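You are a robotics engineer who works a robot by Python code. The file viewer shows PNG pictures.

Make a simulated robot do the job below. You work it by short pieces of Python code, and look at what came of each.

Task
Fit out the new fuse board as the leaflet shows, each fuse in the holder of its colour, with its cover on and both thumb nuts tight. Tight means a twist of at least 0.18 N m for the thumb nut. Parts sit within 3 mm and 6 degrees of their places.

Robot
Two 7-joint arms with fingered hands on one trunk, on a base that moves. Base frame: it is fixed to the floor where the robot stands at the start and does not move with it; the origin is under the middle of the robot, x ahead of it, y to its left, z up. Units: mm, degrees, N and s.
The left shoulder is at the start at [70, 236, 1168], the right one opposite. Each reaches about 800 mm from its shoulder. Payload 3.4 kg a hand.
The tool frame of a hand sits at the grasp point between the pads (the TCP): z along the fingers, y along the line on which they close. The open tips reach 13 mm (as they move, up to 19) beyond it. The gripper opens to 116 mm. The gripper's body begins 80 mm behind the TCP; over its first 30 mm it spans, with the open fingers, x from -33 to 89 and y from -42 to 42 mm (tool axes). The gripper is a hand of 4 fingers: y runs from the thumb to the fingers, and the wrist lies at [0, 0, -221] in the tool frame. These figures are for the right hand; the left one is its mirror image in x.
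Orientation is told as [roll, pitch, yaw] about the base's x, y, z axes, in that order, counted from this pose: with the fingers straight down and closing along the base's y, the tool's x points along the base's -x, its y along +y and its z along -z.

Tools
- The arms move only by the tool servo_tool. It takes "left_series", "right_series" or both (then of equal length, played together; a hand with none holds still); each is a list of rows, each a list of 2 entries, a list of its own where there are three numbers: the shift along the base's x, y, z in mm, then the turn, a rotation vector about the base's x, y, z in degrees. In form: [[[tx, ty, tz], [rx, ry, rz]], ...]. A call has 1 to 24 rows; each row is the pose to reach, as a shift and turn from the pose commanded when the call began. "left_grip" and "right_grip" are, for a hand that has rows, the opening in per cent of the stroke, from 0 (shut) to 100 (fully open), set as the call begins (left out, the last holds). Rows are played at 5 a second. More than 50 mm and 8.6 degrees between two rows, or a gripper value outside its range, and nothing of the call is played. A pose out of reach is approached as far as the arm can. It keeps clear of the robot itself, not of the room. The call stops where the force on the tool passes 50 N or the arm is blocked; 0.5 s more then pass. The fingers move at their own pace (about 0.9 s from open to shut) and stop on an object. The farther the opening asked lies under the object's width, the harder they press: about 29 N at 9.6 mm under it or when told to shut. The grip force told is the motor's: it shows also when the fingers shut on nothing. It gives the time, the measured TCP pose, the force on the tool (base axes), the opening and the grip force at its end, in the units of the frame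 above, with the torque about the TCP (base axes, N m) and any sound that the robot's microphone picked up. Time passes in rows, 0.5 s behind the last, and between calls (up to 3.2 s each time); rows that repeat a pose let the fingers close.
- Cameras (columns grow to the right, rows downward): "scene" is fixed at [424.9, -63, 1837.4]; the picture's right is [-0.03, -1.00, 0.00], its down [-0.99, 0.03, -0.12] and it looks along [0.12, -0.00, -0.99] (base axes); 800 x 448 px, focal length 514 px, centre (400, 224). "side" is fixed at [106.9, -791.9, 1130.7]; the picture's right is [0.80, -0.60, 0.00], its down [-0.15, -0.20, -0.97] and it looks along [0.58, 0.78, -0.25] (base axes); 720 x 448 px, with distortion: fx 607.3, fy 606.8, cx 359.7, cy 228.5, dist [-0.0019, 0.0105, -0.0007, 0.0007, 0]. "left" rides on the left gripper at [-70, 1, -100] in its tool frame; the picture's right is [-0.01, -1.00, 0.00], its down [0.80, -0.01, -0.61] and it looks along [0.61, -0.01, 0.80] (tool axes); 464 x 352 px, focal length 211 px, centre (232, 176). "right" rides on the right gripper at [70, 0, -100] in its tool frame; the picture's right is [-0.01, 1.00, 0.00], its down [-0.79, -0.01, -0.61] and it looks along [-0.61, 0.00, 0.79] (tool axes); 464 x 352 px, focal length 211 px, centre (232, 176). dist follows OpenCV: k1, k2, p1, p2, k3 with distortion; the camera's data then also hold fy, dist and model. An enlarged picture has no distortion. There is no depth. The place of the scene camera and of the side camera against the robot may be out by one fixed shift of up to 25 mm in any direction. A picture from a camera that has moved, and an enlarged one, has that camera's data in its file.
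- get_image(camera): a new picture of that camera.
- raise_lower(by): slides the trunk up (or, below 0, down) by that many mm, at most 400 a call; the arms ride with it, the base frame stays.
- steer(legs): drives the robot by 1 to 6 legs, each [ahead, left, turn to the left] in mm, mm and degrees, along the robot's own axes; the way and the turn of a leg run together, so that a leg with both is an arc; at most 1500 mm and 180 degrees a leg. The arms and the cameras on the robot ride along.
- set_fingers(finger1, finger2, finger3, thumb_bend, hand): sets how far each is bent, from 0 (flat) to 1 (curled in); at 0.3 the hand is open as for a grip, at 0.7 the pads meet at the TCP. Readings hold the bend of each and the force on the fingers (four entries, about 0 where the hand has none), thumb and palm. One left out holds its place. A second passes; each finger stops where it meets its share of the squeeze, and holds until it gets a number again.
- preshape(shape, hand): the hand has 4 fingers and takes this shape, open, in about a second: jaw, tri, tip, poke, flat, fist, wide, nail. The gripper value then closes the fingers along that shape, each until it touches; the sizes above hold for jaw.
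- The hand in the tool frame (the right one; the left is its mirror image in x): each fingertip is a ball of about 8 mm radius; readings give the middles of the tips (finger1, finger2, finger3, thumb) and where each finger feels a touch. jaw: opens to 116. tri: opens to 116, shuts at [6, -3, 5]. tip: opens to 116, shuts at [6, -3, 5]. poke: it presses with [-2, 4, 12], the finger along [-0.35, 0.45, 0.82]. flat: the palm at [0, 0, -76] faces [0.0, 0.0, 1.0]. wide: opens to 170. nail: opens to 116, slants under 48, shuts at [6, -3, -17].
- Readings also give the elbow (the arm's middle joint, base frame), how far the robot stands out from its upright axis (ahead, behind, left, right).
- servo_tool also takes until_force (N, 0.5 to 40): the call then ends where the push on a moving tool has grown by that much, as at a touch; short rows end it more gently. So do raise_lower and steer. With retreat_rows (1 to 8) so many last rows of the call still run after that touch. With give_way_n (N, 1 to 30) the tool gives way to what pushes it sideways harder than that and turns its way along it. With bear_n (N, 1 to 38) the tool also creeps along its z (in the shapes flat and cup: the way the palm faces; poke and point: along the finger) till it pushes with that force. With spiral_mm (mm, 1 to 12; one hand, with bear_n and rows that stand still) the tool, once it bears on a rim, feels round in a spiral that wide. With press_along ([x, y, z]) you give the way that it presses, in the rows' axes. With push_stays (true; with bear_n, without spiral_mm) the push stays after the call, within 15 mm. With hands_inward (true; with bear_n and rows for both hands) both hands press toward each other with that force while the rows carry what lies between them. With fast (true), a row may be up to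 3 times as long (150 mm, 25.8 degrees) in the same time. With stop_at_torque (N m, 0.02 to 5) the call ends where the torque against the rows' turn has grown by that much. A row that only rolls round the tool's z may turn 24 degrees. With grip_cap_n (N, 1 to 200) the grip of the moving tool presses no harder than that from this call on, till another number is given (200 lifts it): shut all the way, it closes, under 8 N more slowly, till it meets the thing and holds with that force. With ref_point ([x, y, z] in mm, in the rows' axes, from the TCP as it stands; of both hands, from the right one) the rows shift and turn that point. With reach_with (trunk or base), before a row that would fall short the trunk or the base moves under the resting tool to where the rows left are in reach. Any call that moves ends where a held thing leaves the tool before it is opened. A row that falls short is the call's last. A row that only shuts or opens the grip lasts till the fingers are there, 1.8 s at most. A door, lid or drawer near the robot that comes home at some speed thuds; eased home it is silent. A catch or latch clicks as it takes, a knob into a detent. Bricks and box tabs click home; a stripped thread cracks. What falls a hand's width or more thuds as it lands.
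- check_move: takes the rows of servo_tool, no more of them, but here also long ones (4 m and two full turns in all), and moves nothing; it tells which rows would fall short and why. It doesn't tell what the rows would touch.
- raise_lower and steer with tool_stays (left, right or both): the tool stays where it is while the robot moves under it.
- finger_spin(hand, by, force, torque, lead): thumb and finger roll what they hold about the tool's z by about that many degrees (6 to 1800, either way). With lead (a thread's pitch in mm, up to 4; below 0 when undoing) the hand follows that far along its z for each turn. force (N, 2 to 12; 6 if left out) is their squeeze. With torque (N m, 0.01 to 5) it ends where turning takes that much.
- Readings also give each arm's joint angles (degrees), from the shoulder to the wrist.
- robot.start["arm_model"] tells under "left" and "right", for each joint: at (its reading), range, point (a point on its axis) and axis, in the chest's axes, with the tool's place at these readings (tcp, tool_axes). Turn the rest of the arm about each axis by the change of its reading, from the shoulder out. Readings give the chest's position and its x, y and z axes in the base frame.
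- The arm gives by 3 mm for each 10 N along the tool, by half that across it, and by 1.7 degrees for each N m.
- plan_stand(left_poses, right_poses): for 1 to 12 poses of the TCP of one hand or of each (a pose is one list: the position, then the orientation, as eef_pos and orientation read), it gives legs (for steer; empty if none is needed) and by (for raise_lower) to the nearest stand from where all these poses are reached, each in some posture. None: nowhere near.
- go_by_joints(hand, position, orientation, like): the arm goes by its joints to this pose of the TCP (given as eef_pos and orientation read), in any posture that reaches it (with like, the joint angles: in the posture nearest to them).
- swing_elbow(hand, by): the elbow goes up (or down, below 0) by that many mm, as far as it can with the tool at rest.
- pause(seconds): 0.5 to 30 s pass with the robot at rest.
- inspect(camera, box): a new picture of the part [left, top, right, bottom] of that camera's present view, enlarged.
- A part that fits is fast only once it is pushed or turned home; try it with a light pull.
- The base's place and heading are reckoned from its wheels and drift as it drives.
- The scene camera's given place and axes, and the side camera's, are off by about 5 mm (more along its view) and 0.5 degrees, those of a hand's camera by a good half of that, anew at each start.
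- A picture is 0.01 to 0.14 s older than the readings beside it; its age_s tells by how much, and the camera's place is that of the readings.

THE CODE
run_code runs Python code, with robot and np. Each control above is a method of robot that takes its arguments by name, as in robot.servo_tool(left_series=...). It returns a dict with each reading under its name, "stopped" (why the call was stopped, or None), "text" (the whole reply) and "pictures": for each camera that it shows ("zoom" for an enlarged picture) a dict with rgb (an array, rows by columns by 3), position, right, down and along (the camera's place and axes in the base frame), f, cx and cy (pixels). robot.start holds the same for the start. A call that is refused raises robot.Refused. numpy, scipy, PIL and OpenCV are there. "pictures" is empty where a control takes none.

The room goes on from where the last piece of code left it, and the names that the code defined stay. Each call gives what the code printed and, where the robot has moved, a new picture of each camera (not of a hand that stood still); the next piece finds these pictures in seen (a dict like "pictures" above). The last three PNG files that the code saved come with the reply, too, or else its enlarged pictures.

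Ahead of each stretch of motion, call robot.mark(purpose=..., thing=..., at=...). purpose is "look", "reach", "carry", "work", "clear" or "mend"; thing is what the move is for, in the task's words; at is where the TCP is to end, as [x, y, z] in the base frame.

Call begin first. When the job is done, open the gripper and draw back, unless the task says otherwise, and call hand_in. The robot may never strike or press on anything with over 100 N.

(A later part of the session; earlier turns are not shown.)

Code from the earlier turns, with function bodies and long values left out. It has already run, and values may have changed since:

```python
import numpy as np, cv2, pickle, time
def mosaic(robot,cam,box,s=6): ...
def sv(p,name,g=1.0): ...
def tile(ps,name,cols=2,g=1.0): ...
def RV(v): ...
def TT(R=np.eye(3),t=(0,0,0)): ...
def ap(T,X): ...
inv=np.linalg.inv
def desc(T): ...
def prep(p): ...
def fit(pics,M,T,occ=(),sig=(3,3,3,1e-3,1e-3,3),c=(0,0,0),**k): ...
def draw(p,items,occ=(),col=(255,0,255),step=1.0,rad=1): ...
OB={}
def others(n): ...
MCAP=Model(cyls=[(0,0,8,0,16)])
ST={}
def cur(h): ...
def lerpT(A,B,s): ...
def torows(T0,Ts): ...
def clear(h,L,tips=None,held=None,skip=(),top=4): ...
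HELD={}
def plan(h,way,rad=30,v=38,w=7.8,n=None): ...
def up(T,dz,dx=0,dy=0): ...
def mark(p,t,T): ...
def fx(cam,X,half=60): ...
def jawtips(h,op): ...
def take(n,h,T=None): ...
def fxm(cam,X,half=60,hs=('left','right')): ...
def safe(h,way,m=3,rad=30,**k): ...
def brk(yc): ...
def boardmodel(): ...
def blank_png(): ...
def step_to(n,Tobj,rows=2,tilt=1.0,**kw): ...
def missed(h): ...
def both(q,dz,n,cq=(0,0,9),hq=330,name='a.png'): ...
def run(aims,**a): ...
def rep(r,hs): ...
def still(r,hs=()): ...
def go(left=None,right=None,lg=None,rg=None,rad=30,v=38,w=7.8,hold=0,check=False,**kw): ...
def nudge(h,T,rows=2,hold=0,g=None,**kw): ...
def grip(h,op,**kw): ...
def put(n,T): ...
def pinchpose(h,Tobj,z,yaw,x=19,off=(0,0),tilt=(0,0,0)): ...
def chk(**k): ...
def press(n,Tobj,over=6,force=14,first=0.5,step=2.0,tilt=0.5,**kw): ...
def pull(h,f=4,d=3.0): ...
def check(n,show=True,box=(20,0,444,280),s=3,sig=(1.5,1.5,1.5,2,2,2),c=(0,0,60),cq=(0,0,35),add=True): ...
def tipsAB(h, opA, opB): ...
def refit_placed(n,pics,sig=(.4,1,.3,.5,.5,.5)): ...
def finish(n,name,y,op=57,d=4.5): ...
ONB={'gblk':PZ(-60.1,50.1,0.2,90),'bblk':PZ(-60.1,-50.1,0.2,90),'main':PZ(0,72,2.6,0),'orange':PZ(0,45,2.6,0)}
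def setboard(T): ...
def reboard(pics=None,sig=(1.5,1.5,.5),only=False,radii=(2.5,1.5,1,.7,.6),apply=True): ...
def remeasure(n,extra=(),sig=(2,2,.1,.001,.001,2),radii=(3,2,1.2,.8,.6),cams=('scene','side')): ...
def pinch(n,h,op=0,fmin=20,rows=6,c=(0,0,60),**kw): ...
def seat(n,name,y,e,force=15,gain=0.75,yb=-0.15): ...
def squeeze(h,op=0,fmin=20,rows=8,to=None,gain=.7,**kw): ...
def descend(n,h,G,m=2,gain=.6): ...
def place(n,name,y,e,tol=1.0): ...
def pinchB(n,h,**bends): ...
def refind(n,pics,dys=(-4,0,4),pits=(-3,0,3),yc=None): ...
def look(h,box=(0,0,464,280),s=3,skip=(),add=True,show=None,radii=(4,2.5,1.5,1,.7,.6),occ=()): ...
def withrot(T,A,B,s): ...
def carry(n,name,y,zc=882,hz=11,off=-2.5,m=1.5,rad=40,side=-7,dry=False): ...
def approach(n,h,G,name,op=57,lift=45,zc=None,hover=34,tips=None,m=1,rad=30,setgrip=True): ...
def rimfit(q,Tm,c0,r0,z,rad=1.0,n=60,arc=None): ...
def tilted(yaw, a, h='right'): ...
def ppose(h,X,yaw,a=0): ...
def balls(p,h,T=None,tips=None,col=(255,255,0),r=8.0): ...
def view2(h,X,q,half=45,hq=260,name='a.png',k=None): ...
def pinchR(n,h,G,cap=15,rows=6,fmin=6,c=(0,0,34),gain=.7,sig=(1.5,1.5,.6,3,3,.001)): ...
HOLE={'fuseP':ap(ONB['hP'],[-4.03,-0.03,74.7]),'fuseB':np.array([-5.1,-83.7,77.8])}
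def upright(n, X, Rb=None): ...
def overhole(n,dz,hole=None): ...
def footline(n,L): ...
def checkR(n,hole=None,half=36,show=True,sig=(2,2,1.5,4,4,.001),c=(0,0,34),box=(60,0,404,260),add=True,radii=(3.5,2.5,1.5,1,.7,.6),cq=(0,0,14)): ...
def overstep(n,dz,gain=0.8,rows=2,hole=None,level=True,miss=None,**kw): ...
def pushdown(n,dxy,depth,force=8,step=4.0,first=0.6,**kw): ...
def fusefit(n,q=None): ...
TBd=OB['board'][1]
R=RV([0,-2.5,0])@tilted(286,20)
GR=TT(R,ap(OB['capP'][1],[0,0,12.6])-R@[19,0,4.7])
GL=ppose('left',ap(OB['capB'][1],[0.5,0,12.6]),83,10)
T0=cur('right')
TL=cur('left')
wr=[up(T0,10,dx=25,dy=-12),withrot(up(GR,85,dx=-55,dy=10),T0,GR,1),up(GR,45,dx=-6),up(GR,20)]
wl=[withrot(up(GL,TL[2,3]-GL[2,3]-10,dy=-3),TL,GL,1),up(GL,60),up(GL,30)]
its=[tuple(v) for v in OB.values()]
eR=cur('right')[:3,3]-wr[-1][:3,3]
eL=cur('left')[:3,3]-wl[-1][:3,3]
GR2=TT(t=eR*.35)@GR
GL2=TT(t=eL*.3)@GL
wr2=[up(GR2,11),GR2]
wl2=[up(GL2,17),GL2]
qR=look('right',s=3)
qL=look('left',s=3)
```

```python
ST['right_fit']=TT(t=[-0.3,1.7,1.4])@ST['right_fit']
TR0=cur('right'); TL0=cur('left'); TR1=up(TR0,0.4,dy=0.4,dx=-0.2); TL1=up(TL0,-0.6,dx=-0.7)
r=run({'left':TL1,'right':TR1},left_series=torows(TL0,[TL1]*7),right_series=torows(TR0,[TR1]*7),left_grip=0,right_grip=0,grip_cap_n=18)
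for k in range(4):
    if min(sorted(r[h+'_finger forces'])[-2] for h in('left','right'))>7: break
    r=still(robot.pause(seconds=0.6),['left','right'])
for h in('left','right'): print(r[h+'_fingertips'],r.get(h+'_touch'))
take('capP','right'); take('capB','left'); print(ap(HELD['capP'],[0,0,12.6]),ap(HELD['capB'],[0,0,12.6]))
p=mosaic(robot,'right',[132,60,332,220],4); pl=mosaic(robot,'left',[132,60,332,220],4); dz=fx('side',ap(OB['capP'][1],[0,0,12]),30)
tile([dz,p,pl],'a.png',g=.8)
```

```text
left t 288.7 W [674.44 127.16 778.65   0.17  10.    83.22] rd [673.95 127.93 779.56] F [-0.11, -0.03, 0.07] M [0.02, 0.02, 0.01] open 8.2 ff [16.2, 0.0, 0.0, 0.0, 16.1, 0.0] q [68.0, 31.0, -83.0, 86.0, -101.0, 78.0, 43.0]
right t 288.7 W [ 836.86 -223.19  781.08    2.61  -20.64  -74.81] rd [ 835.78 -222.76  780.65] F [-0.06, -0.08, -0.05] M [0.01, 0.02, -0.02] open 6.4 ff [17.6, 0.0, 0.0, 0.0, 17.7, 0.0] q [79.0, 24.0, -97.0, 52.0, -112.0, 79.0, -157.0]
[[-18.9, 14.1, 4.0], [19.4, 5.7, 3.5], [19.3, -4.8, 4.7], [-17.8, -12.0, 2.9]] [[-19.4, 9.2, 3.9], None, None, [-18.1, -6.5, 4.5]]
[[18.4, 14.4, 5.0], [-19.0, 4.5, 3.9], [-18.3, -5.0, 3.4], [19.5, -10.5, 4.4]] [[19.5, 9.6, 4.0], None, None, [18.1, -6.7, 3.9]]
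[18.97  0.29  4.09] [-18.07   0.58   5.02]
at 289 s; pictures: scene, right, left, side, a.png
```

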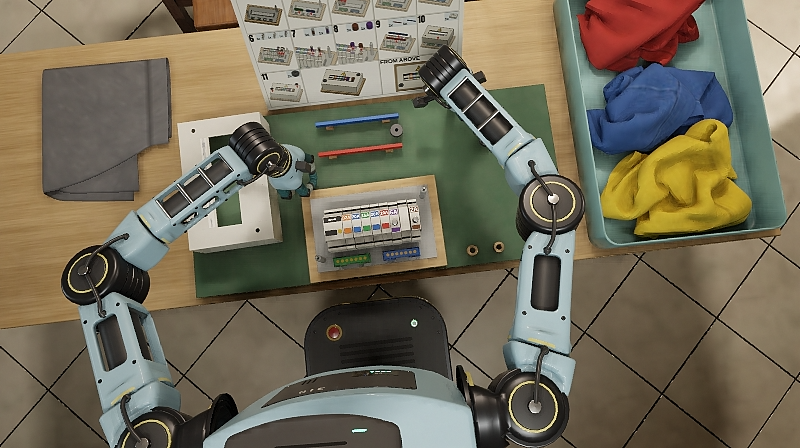

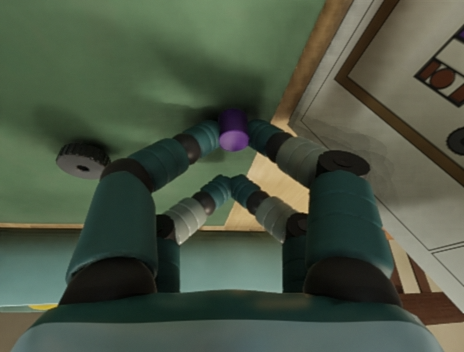

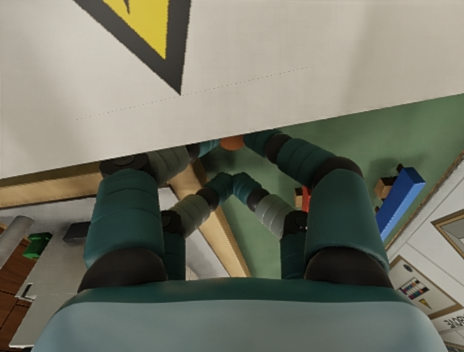

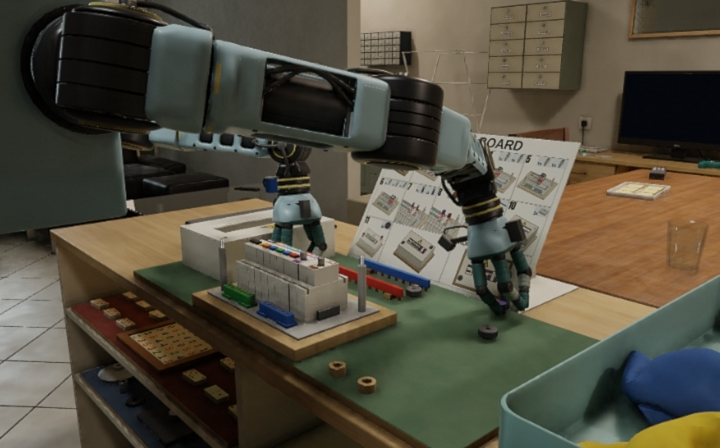

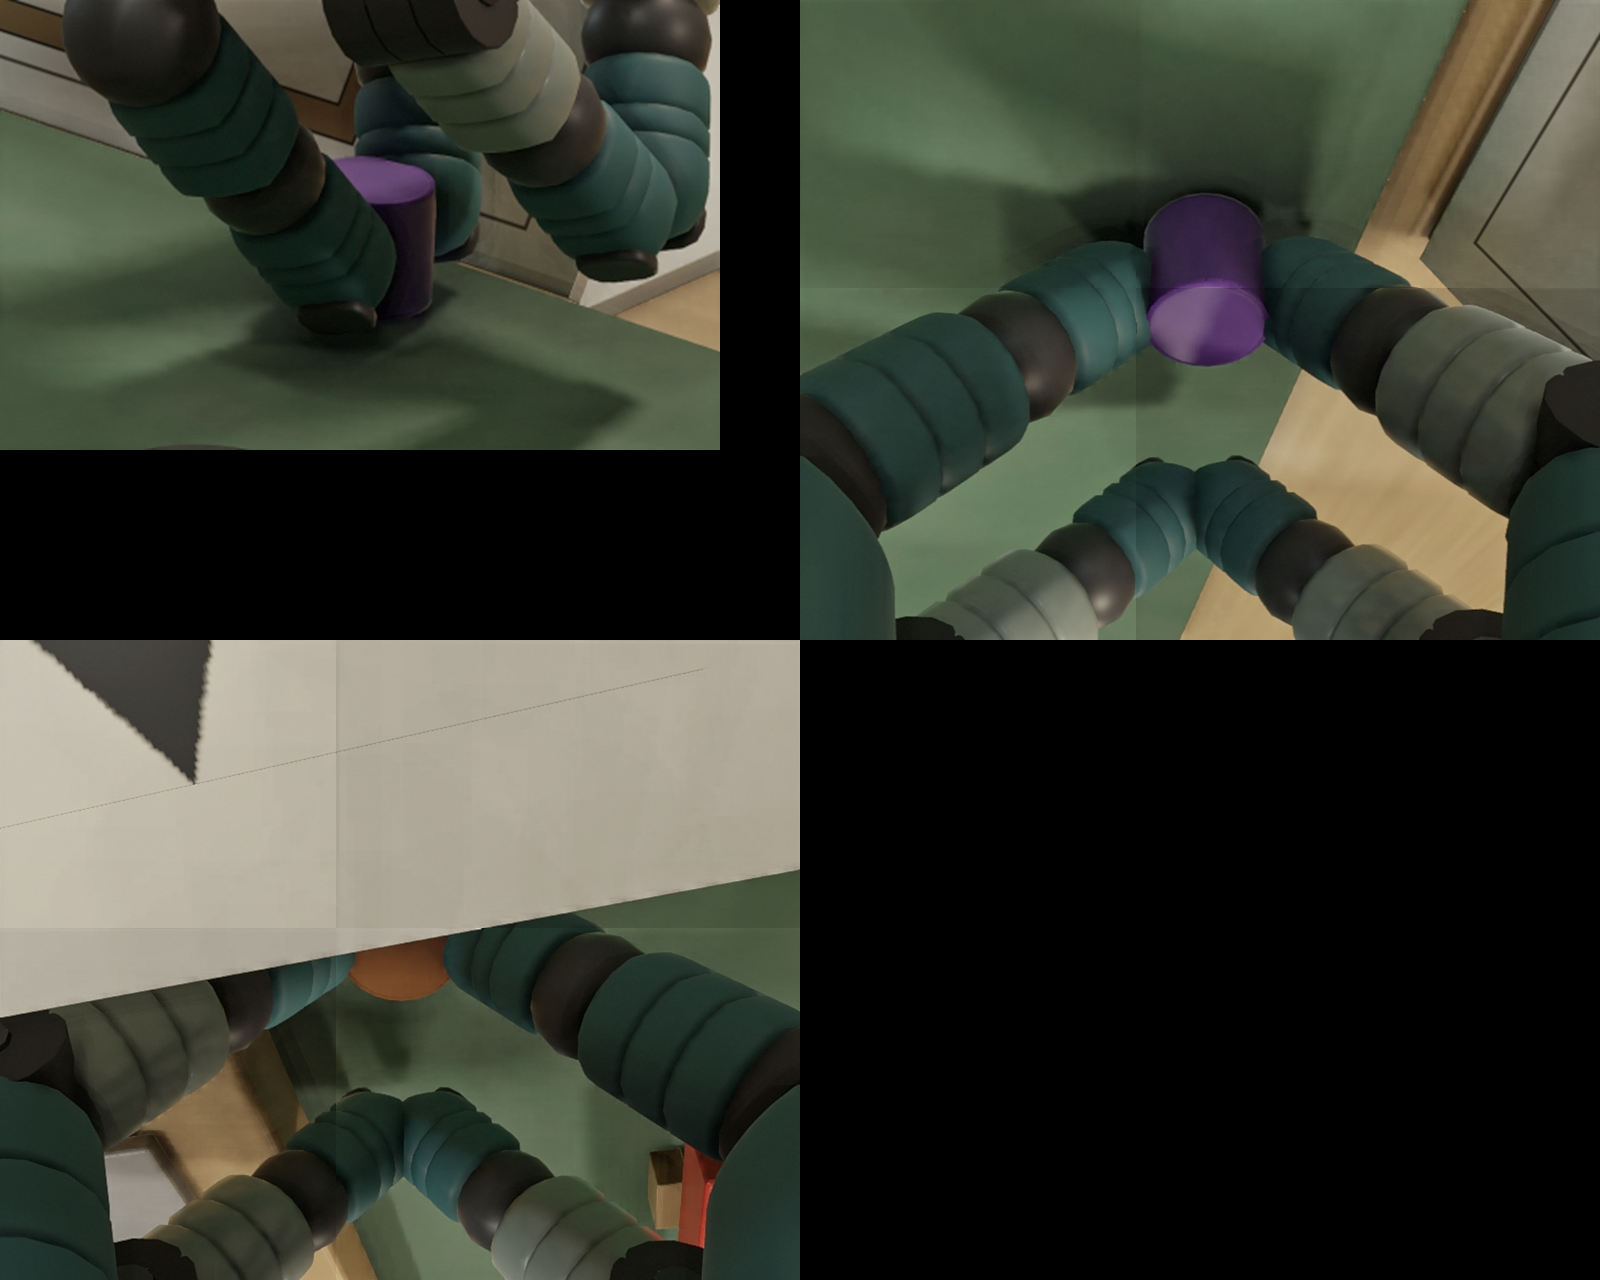

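```python
HELD['capP']=TT(t=[0,1.0,0])@HELD['capP']; HELD['capB']=TT(t=[-0.5,0.6,0])@HELD['capB']
T0=cur('right'); TL0=cur('left'); T1=overhole('capP',17)
print(clear('right',[overhole('capP',0)],skip=['fuseP','hP','capP'])[:3])
wr=[up(T0,30,dx=-3),up(T1,8,dx=110,dy=-60),up(T1,12),T1]
TLw=up(TL0,112,dx=-25,dy=8)
wl=[up(TL0,95),TLw]
L=plan('right',wr,25)[1]; print(clear('right',L[len(L)//10:],held='capP',skip=['mat','capP']))
L=plan('left',wl,25)[1]; print(clear('left',L[len(L)//10:],held='capB',skip=['mat','capB']))
chk(right=wr,left=wl,rad=25)
mark('carry','purple fuse cap',overhole('capP',0))
r=go(left=wl,right=wr,rad=25,v=32); ST['aim']=T1
OB['capB'][1]=cur('left')@HELD['capB']
e,ax=checkR('capP',sig=(2,2,1.5,5,5,.001),c=(0,0,12),radii=(4,3,2.2,1.5,1,.7,.6),cq=(0,0,2),half=30)
```

```text
[(6.0, 'fuseB', 'f3', np.float64(0.0)), (6.6, 'blank', 'f4', np.float64(0.0)), (6.9, 'red', 'f1', np.float64(0.0))]
[(5.7, 'fuseP', 'held', np.float64(1.0)), (13.0, 'toggles', 'held', np.float64(1.0)), (15.2, 'leaflet', 'f1', np.float64(0.0)), (17.0, 'hP', 'held', np.float64(1.0))]
[(14.2, 'board', 'f1', np.float64(0.0)), (17.6, 'cover', 'f1', np.float64(0.0)), (36.3, 'rbar', 'f3', np.float64(0.0)), (43.5, 'main', 'f2', np.float64(0.0))]
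every row is in reach
left t 291.9 W [649.44 135.16 890.65   0.17  10.    83.22] rd [649.12 134.14 890.86] F [0.8, 0.1, -0.3] M [-0.01, 0.04, -0.01] open 8.2 ff [16.0, 0.0, 0.1, 0.0, 16.1, 0.0] q [78.0, 37.0, -78.0, 99.0, -93.0, 89.0, 50.0]
right t 291.9 W [569.49 -75.1  899.1    2.61 -20.64 -74.81] rd [567.55 -75.17 899.77] F [0.1, -0.5, 0.4] M [0.01, -0.01, 0.04] open 6.0 ff [17.6, 0.1, 0.0, 0.1, 17.4, 0.1] q [99.0, 28.0, -101.0, 121.0, -93.0, 100.0, -99.0]
look right fit-pred [-0.33 -0.63 -0.47] [ 0.01 -0.09  0.07] sd [0.13 0.16 0.11] (770, 872)
  miss [-1.52 -1.4  -0.22] [-0.07 -0.03 -0.05]
inhand capP moved [-0.18  1.24  2.92] [ 0.27 -2.12  0.  ] sd [0.33 0.16 0.1  1.06 1.86 0.  ] [(44, 50, 0.15), (42, 42, 0.03)] 
  on board [ -6.63 -45.11  97.38   0.21  -2.15  -5.76]
foot-hole [-1.23 -0.01 19.68] lean of top [-2.16  0.01]
at 292 s; pictures: scene, right, left, side, a.png
```

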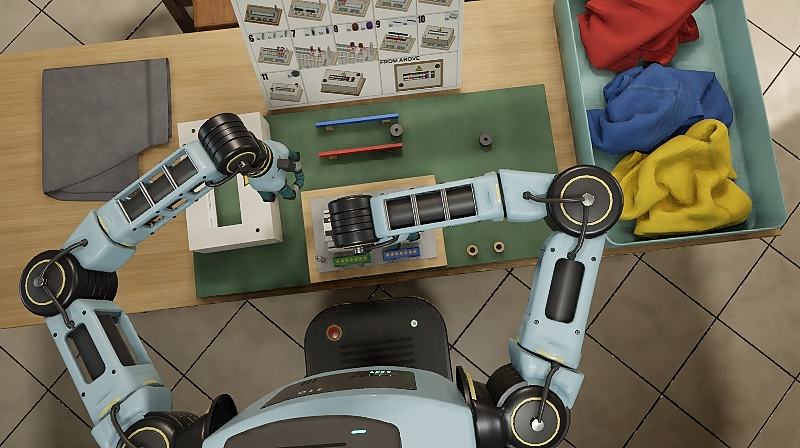

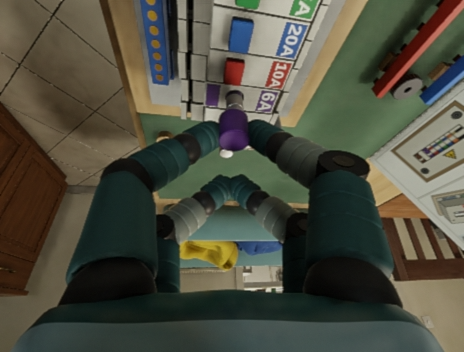

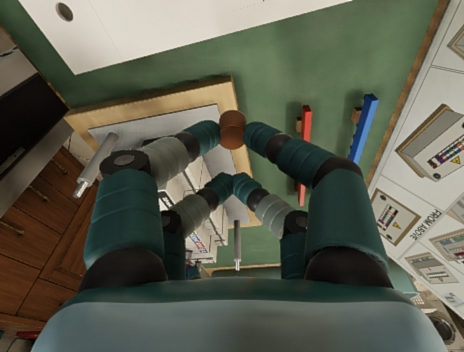

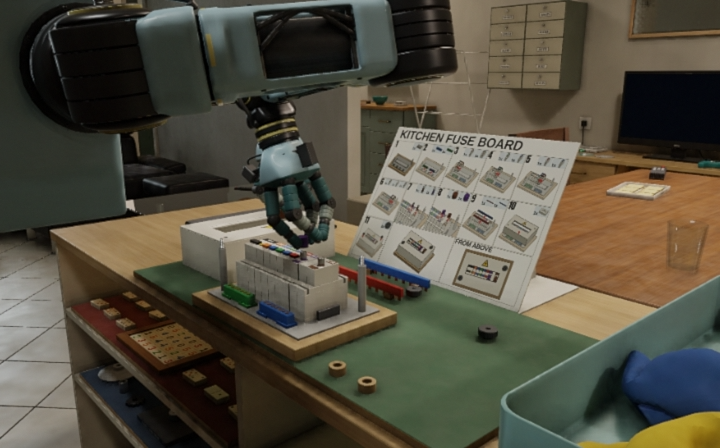

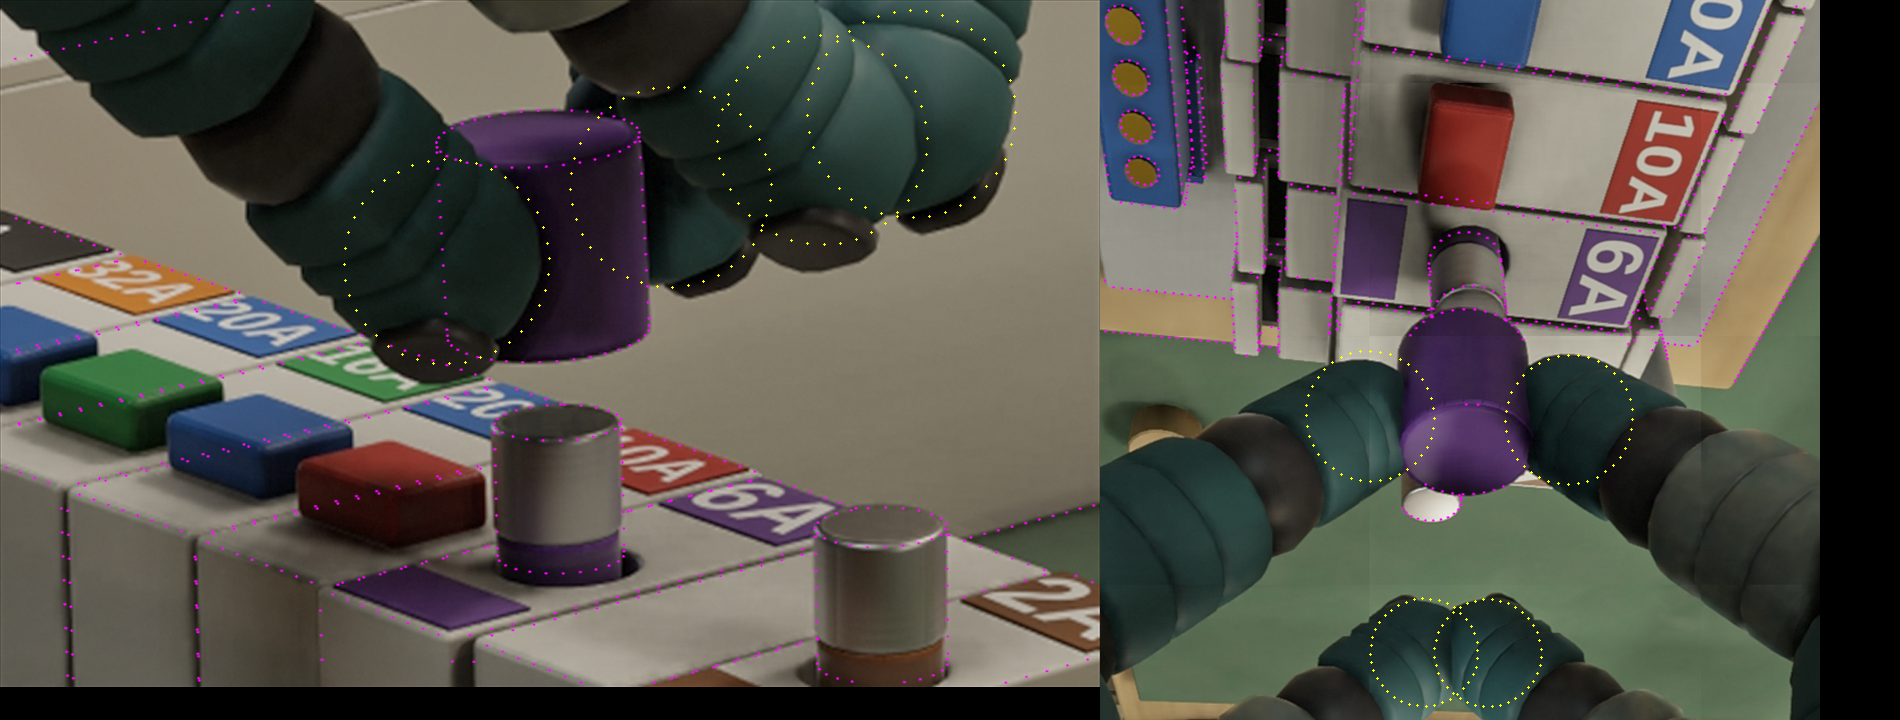

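```python
miss=cur('right')[:3,3]-ST['aim'][:3,3]
r=overstep('capP',14.2,gain=.75,miss=miss*[1,1,0],level=True)
e,ax=checkR('capP',sig=(1,1,1,2,2,.001),c=(0,0,12),radii=(2.2,1.5,1,.7,.6),cq=(0,0,2),half=30)
```

```text
right t 292.8 W [569.57 -76.65 893.34   0.35 -20.33 -74.07] rd [568.85 -75.67 892.57] F [-0.4, -0.1, -0.2] M [0.03, -0.02, 0.02] open 6.5 ff [18.0, 0.0, 0.1, 0.0, 17.9, 0.0] q [98.0, 28.0, -101.0, 119.0, -92.0, 100.0, -101.0]
look right fit-pred [-1.17 -0.76  0.4 ] [-0.21 -0.09  0.02] sd [0.12 0.18 0.11] (741, 815)
  miss [-0.08  1.15  0.47] [-0.36  0.02  0.04]
inhand capP moved [0.   0.01 0.07] [-0.35 -0.35  0.  ] sd [0.28 0.17 0.11 1.08 1.4  0.  ] [(38, 47, 0.11), (37, 40, 0.1)] 
  on board [ -5.74 -44.45  92.33  -0.72  -0.32  -5.71]
foot-hole [-0.34  0.65 14.63] lean of top [-0.25  0.74]
at 293 s; pictures: scene, right, side, a.png
```

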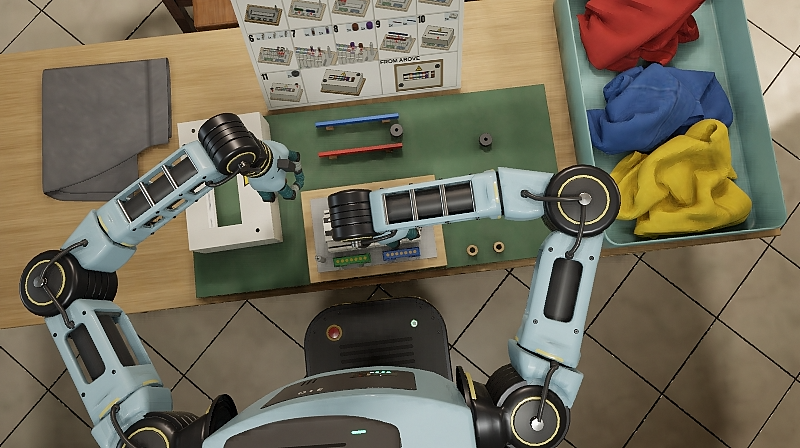

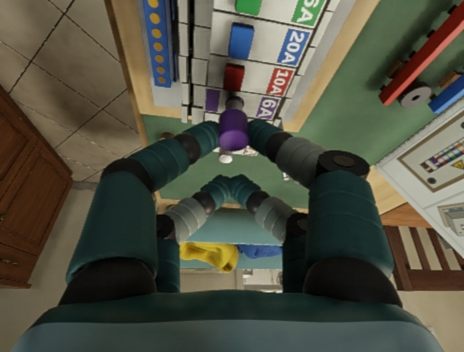

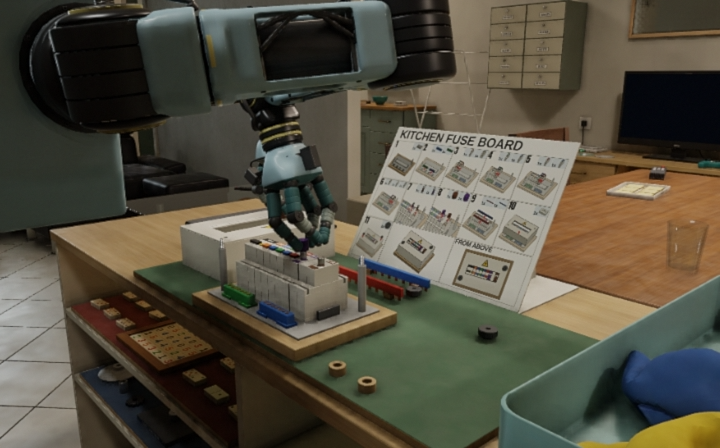

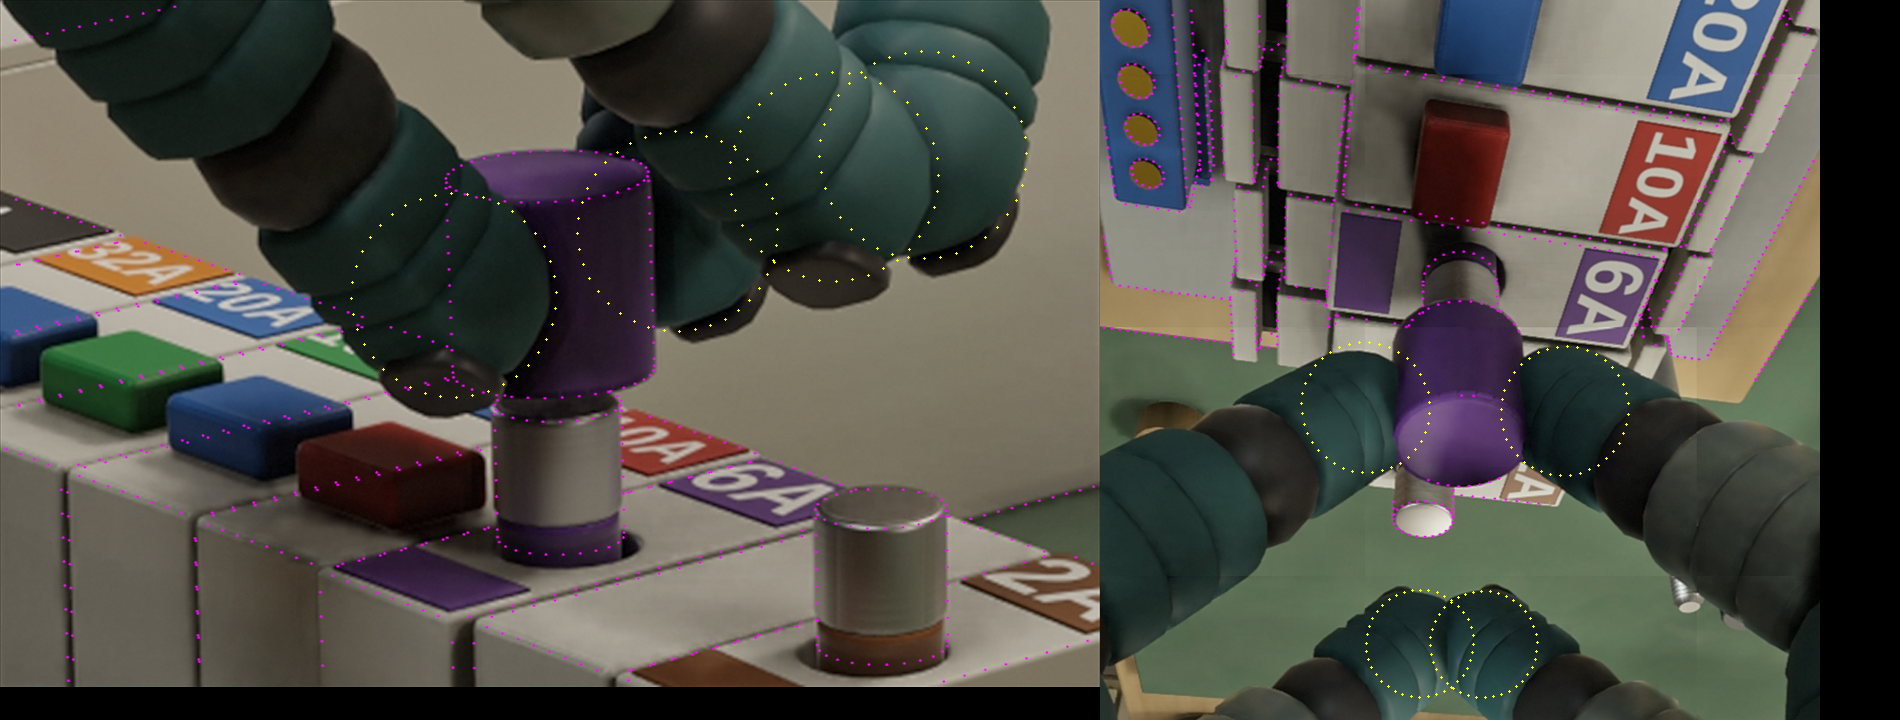

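```python
T0=cur('right'); Rb=TBd[:3,:3]
Ts=[TT(t=Rb@[0.1+0.012*z,-0.3-0.03*z,-z])@T0 for z in (0.7,3,6,9,12,14,16,18,20,22)]
mark('work','purple fuse cap',Ts[-4])
r=run({'right':Ts[-1]},right_series=torows(T0,Ts),until_force=13)
ST['aim']=Ts[-4]; print(r['text'][-200:])
e,ax=checkR('capP',sig=(1,1,1.5,2,2,.001),c=(0,0,12),radii=(2.5,1.5,1,.7,.6),cq=(0,0,6),half=26,add=False)
```

```text
right t 295.4 W [570.58 -76.27 880.14   0.59 -20.17 -74.28] rd [569.65 -74.87 879.77] F [0.8, 0.6, 2.4] M [0.02, 0.0, -0.04] open 7.0 ff [20.0, 0.0, 0.0, 0.1, 18.9, 0.1] q [96.0, 28.0, -103.0, 119.0, -94.0, 98.0, -100.0]
   >> stopped in row 10 (right hand): the force on the tool changed by as much as was asked; the commanded pose now lies on the row's line, as far along as the tool got
0.0028, 0.0006, 1.0]]
stops so far: 1
stopped in row 10 (right hand): the force on the tool changed by as much as was asked; the commanded pose now lies on the row's line, as far along as the tool got
look right fit-pred [-0.41  0.39 -0.34] [-0.02 -0.08 -0.05] sd [0.12 0.17 0.11] (693, 763)
  miss [0.3  0.37 2.  ] [ 0.56 -0.28 -0.21]
inhand capP moved [-0.17 -0.23  0.01] [ 0.31 -0.31  0.  ] sd [0.31 0.19 0.16 1.22 1.61 0.  ] [(47, 49, 0.17), (30, 34, 0.14)] 
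  on board [ -5.05 -44.86  78.49   0.16  -0.91  -5.94]
foot-hole [0.35 0.24 0.79] lean of top [-0.92 -0.06]
at 295 s; pictures: scene, right, side, a.png
```

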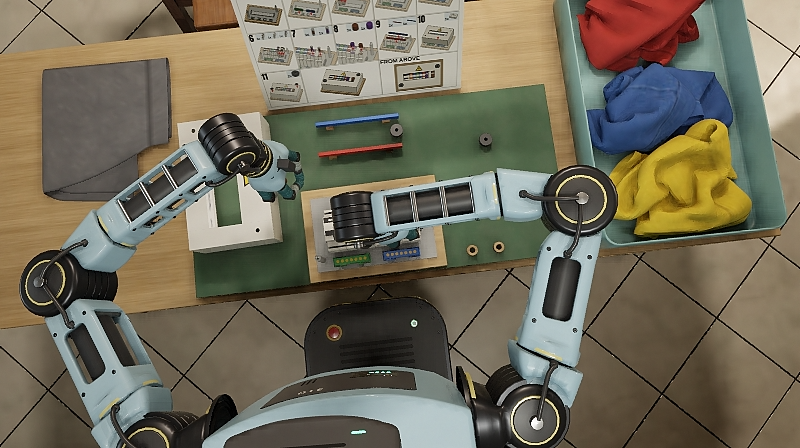

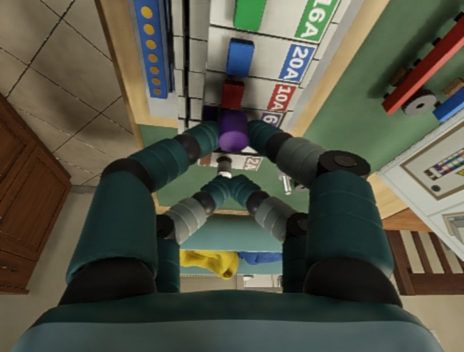

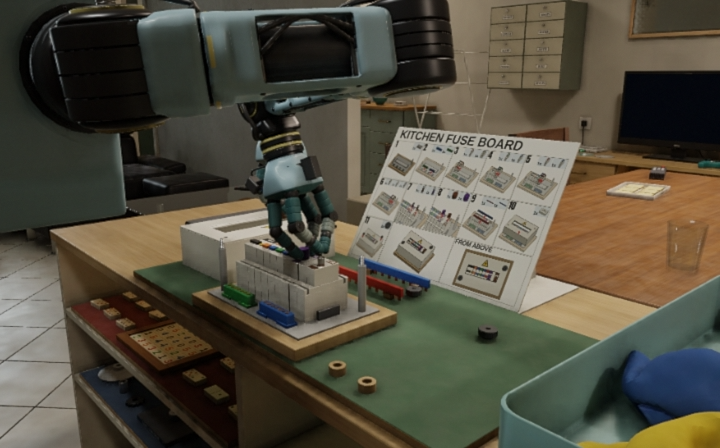

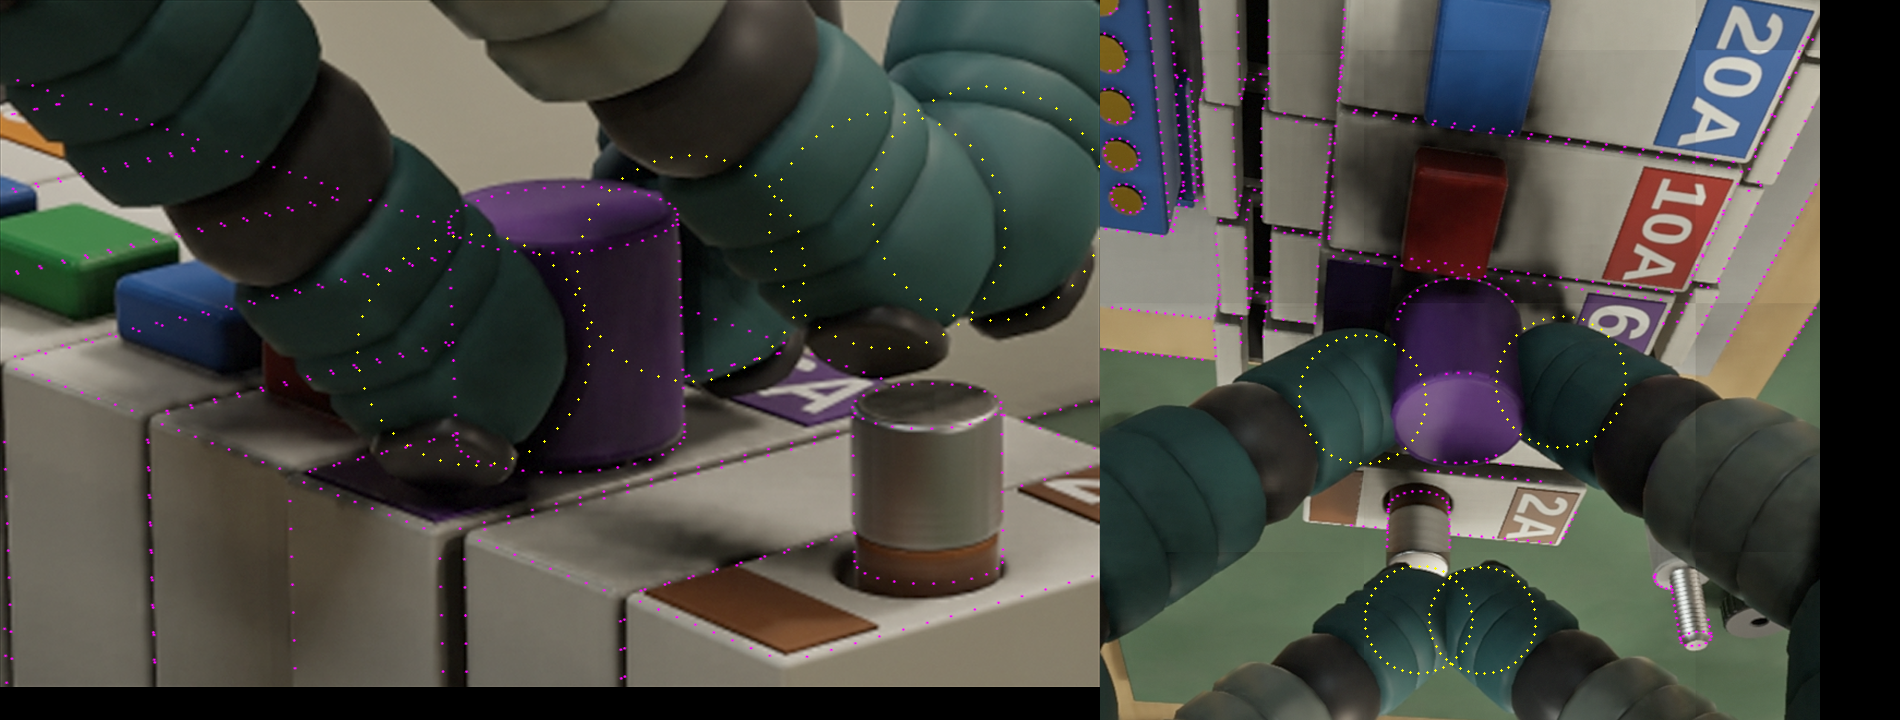

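```python
def topress(n,h,name,hole,top,force=16,op=25,back=9,lift=19.5):
    T0=cur(h); sx=1 if h=='right' else -1
    mark('clear',name,up(T0,lift))
    Ts=[up(T0,1),up(T0,2),up(T0,10),up(T0,lift)]
    r=run({h:Ts[-1]},**{h+'_series':torows(T0,Ts),h+'_grip':op/1.16})
    put(n,TT(TBd[:3,:3],ap(TBd,HOLE[hole])))
    q=look(h,box=(60,0,404,260),s=4,add=False,skip=[n]); dz=fxm('side',ap(OB[n][1],[0,0,8]),26); prep(dz)
    T,sd,info=fit([q,dz],OB[n][0],OB[n][1],others(n),sig=(1,1,1,1.5,1.5,.001),c=(0,0,8),radii=(2.2,1.5,1,.7,.6),step=1.0); OB[n][1]=T
    print('after release',desc(inv(TBd)@T),info)
    return q
q=topress('capP','right','purple fuse cap','capP',93.7)
print(ap(inv(TBd)@cur('right'),ST['right_tips']))
view2('right',ap(OB['capP'][1],[0,0,12]),q,half=30,hq=330)
```

```text
right t 296.7 W [570.17 -75.88 899.31   0.67 -20.21 -74.36] rd [569.45 -76.47 900.67] F [0.4, -0.2, -0.3] M [0.0, 0.0, 0.02] open 24.4 ff [0.0, 0.0, 0.0, 0.1, 0.0, 0.0] q [98.0, 28.0, -101.0, 119.0, -91.0, 101.0, -101.0]
look right fit-pred [-1.05 -1.07 -0.45] [ 0.03 -0.06  0.08] sd [0.13 0.18 0.11] (752, 877)
after release [ -4.79 -44.99  79.12   0.88  -1.4   -0.01] [(133, 163, 0.17), (124, 142, 0.1)]
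[[ 14.47 -42.74 108.17]
 [ 19.62 -77.89 121.4 ]
 [-19.57 -86.41 119.38]
 [-26.31 -52.08 106.44]]
at 297 s; pictures: scene, right, side, a.png
```

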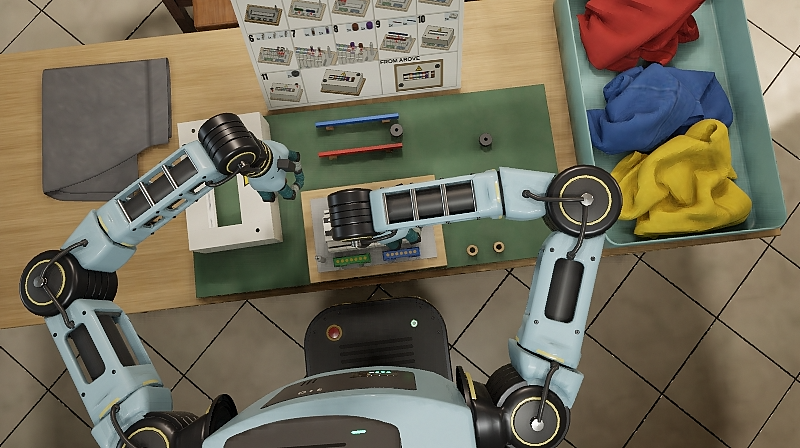

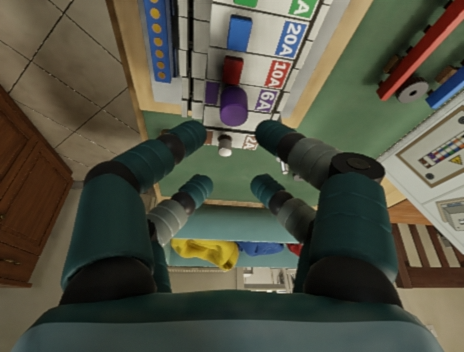

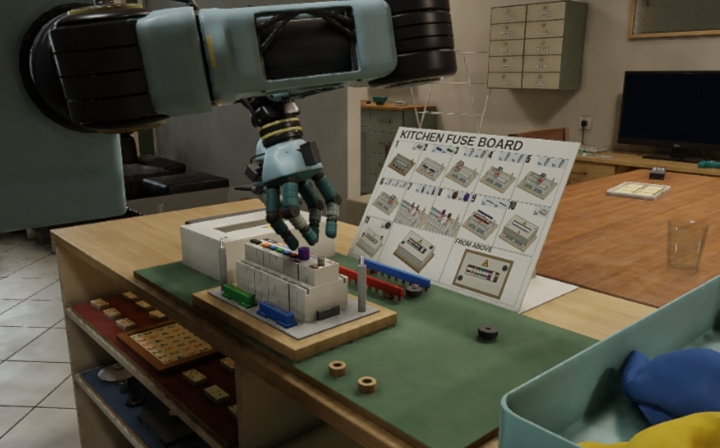

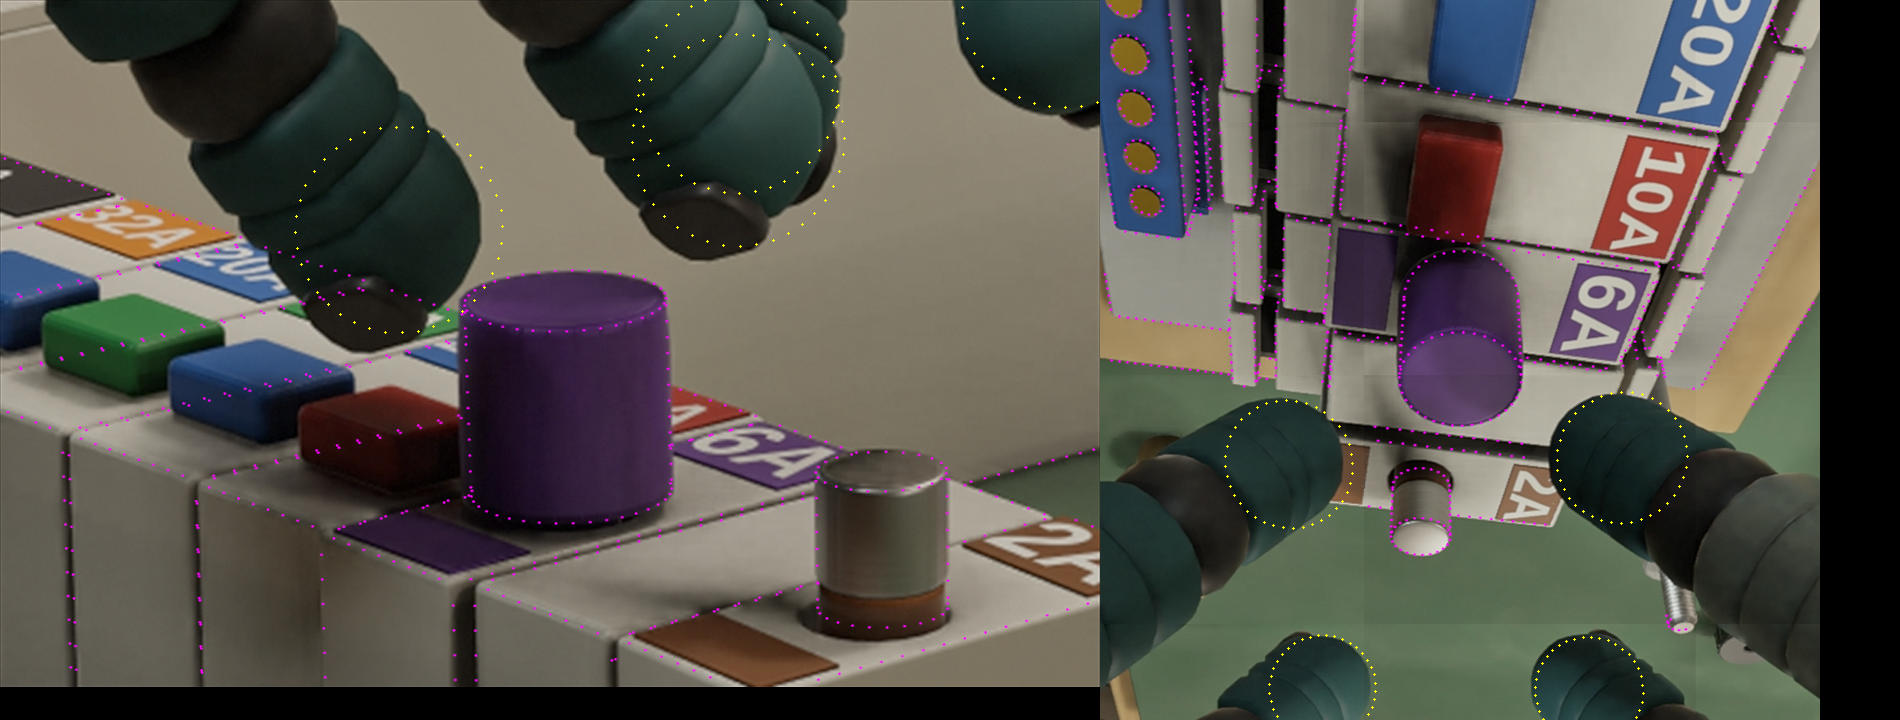

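```python
def tippress(h,xy,ztop,force=16,over=9,retreat=(6,13),shut=True,nail=10.0):
    T0=cur(h); sx=1 if h=='right' else -1; B=OB['board'][1]
    pc=ap(inv(B)@T0,[sx*19,0,4.5+7.5]); zc=ap(inv(B)@T0,[sx*19,0,4.5])[2]
    T1=TT(t=B[:3,:3]@np.array([xy[0]-pc[0],xy[1]-pc[1],0]))@T0; gap=zc-nail-ztop
    zs=np.linspace(0,gap+over,int(np.ceil((gap+over)/2.5))+1)[1:]
    Ts=[lerpT(T0,T1,.5),T1,T1]+[up(T1,-z) for z in zs]+[up(T1,-zs[-1]+z) for z in retreat]
    kw={h+'_grip':0} if shut else {}
    r=run({h:Ts[-1]},**{h+'_series':torows(T0,Ts)},until_force=force,retreat_rows=len(retreat),**kw); return r
mark('work','purple fuse cap',up(cur('right'),-4))
r=tippress('right',(-4.9,-45.2),95.1,force=17,over=10,retreat=(5,11))
def capfit(n,h):
    q=look(h,box=(60,0,404,260),s=4,add=False,skip=[n]); dz=fxm('side',ap(OB[n][1],[0,0,8]),26); prep(dz)
    T,sd,info=fit([q,dz],OB[n][0],OB[n][1],others(n),sig=(1,1,1,1.5,1.5,.001),c=(0,0,8),radii=(2.2,1.5,1,.7,.6),step=1.0); OB[n][1]=T
    print(n,desc(inv(TBd)@T),info); view2(h,ap(OB[n][1],[0,0,12]),q,half=30,hq=330)
capfit('capP','right')
```

```text
right t 299.9 W [570.75 -72.08 898.34   0.46 -20.59 -74.19] rd [569.74 -71.87 901.47] F [0.5, 0.5, -0.2] M [0.01, 0.0, 0.05] open 0.0 ff [0.0, 0.0, 0.1, 0.0, 0.1, 0.0] q [98.0, 27.0, -100.0, 118.0, -91.0, 101.0, -100.0]
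   >> a touch in row 9; it went on from row 10
look right fit-pred [-0.88 -0.57 -0.01] [ 0.   -0.02  0.08] sd [0.13 0.18 0.11] (755, 865)
capP [ -4.72 -44.43  79.06   1.36  -0.7   -0.02] [(84, 105, 0.25), (135, 165, 0.13)]
at 300 s; pictures: scene, right, side, a.png
```

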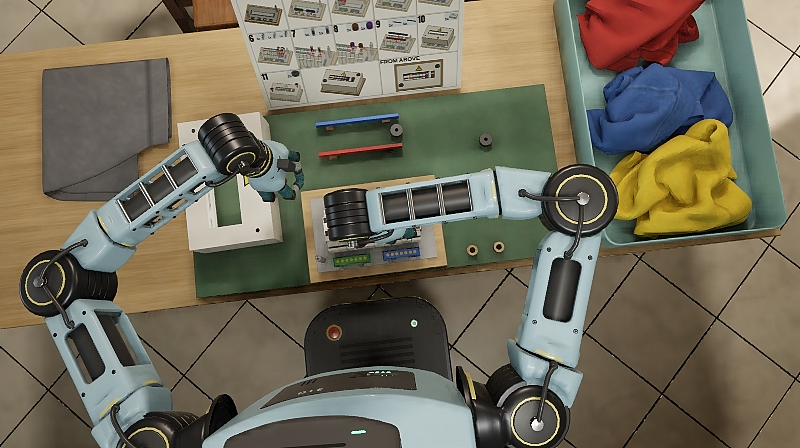

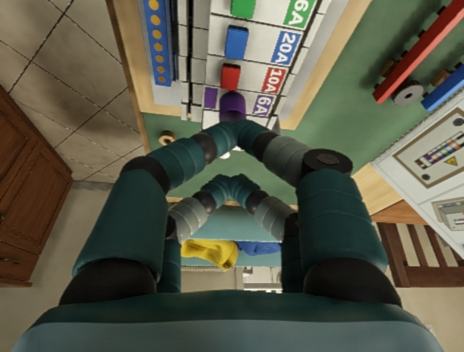

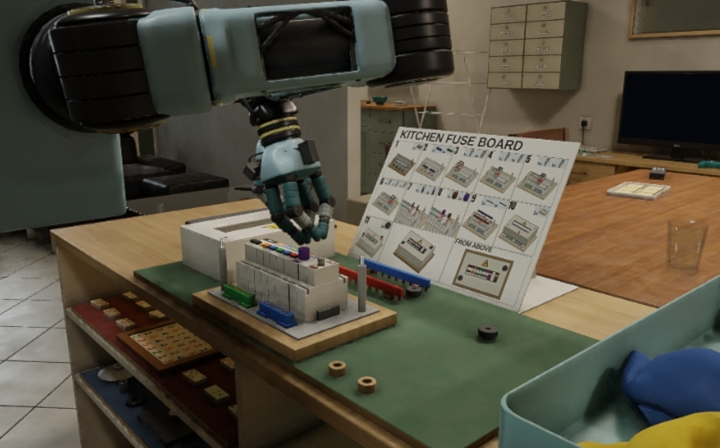

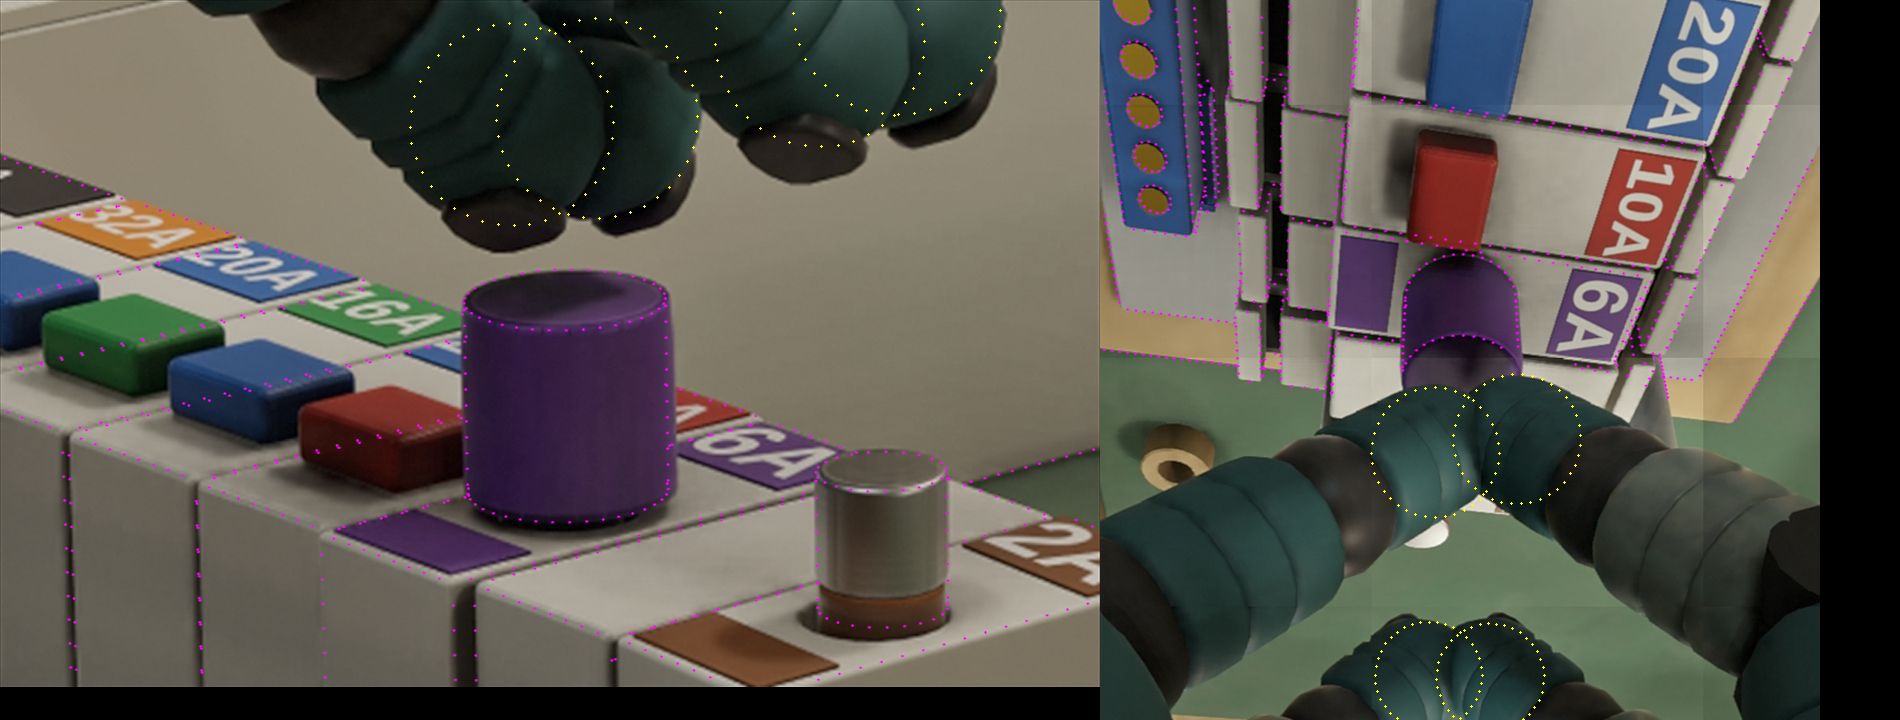

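```python
def zz(cam,box): return robot.inspect(camera=cam,box=box)['pictures']['zoom']
a=zz('side',[405,178,475,222]); b=zz('side',[455,185,525,229]); c=zz('side',[350,215,420,259]); d=zz('side',[385,228,445,266])
tile([a,b,c,d],'a.png',g=.8)
a=zz('scene',[335,28,395,62]); b=zz('scene',[372,22,432,56]); c=zz('scene',[262,66,332,106]); d=zz('scene',[312,62,372,96])
tile([a,b,c,d],'b.png',g=.8)
sv(fx('side',ap(OB['capP'][1],[0,0,4]),14),'c.png',.6)
```

```text
at 300 s; pictures: a.png, b.png, c.png
```

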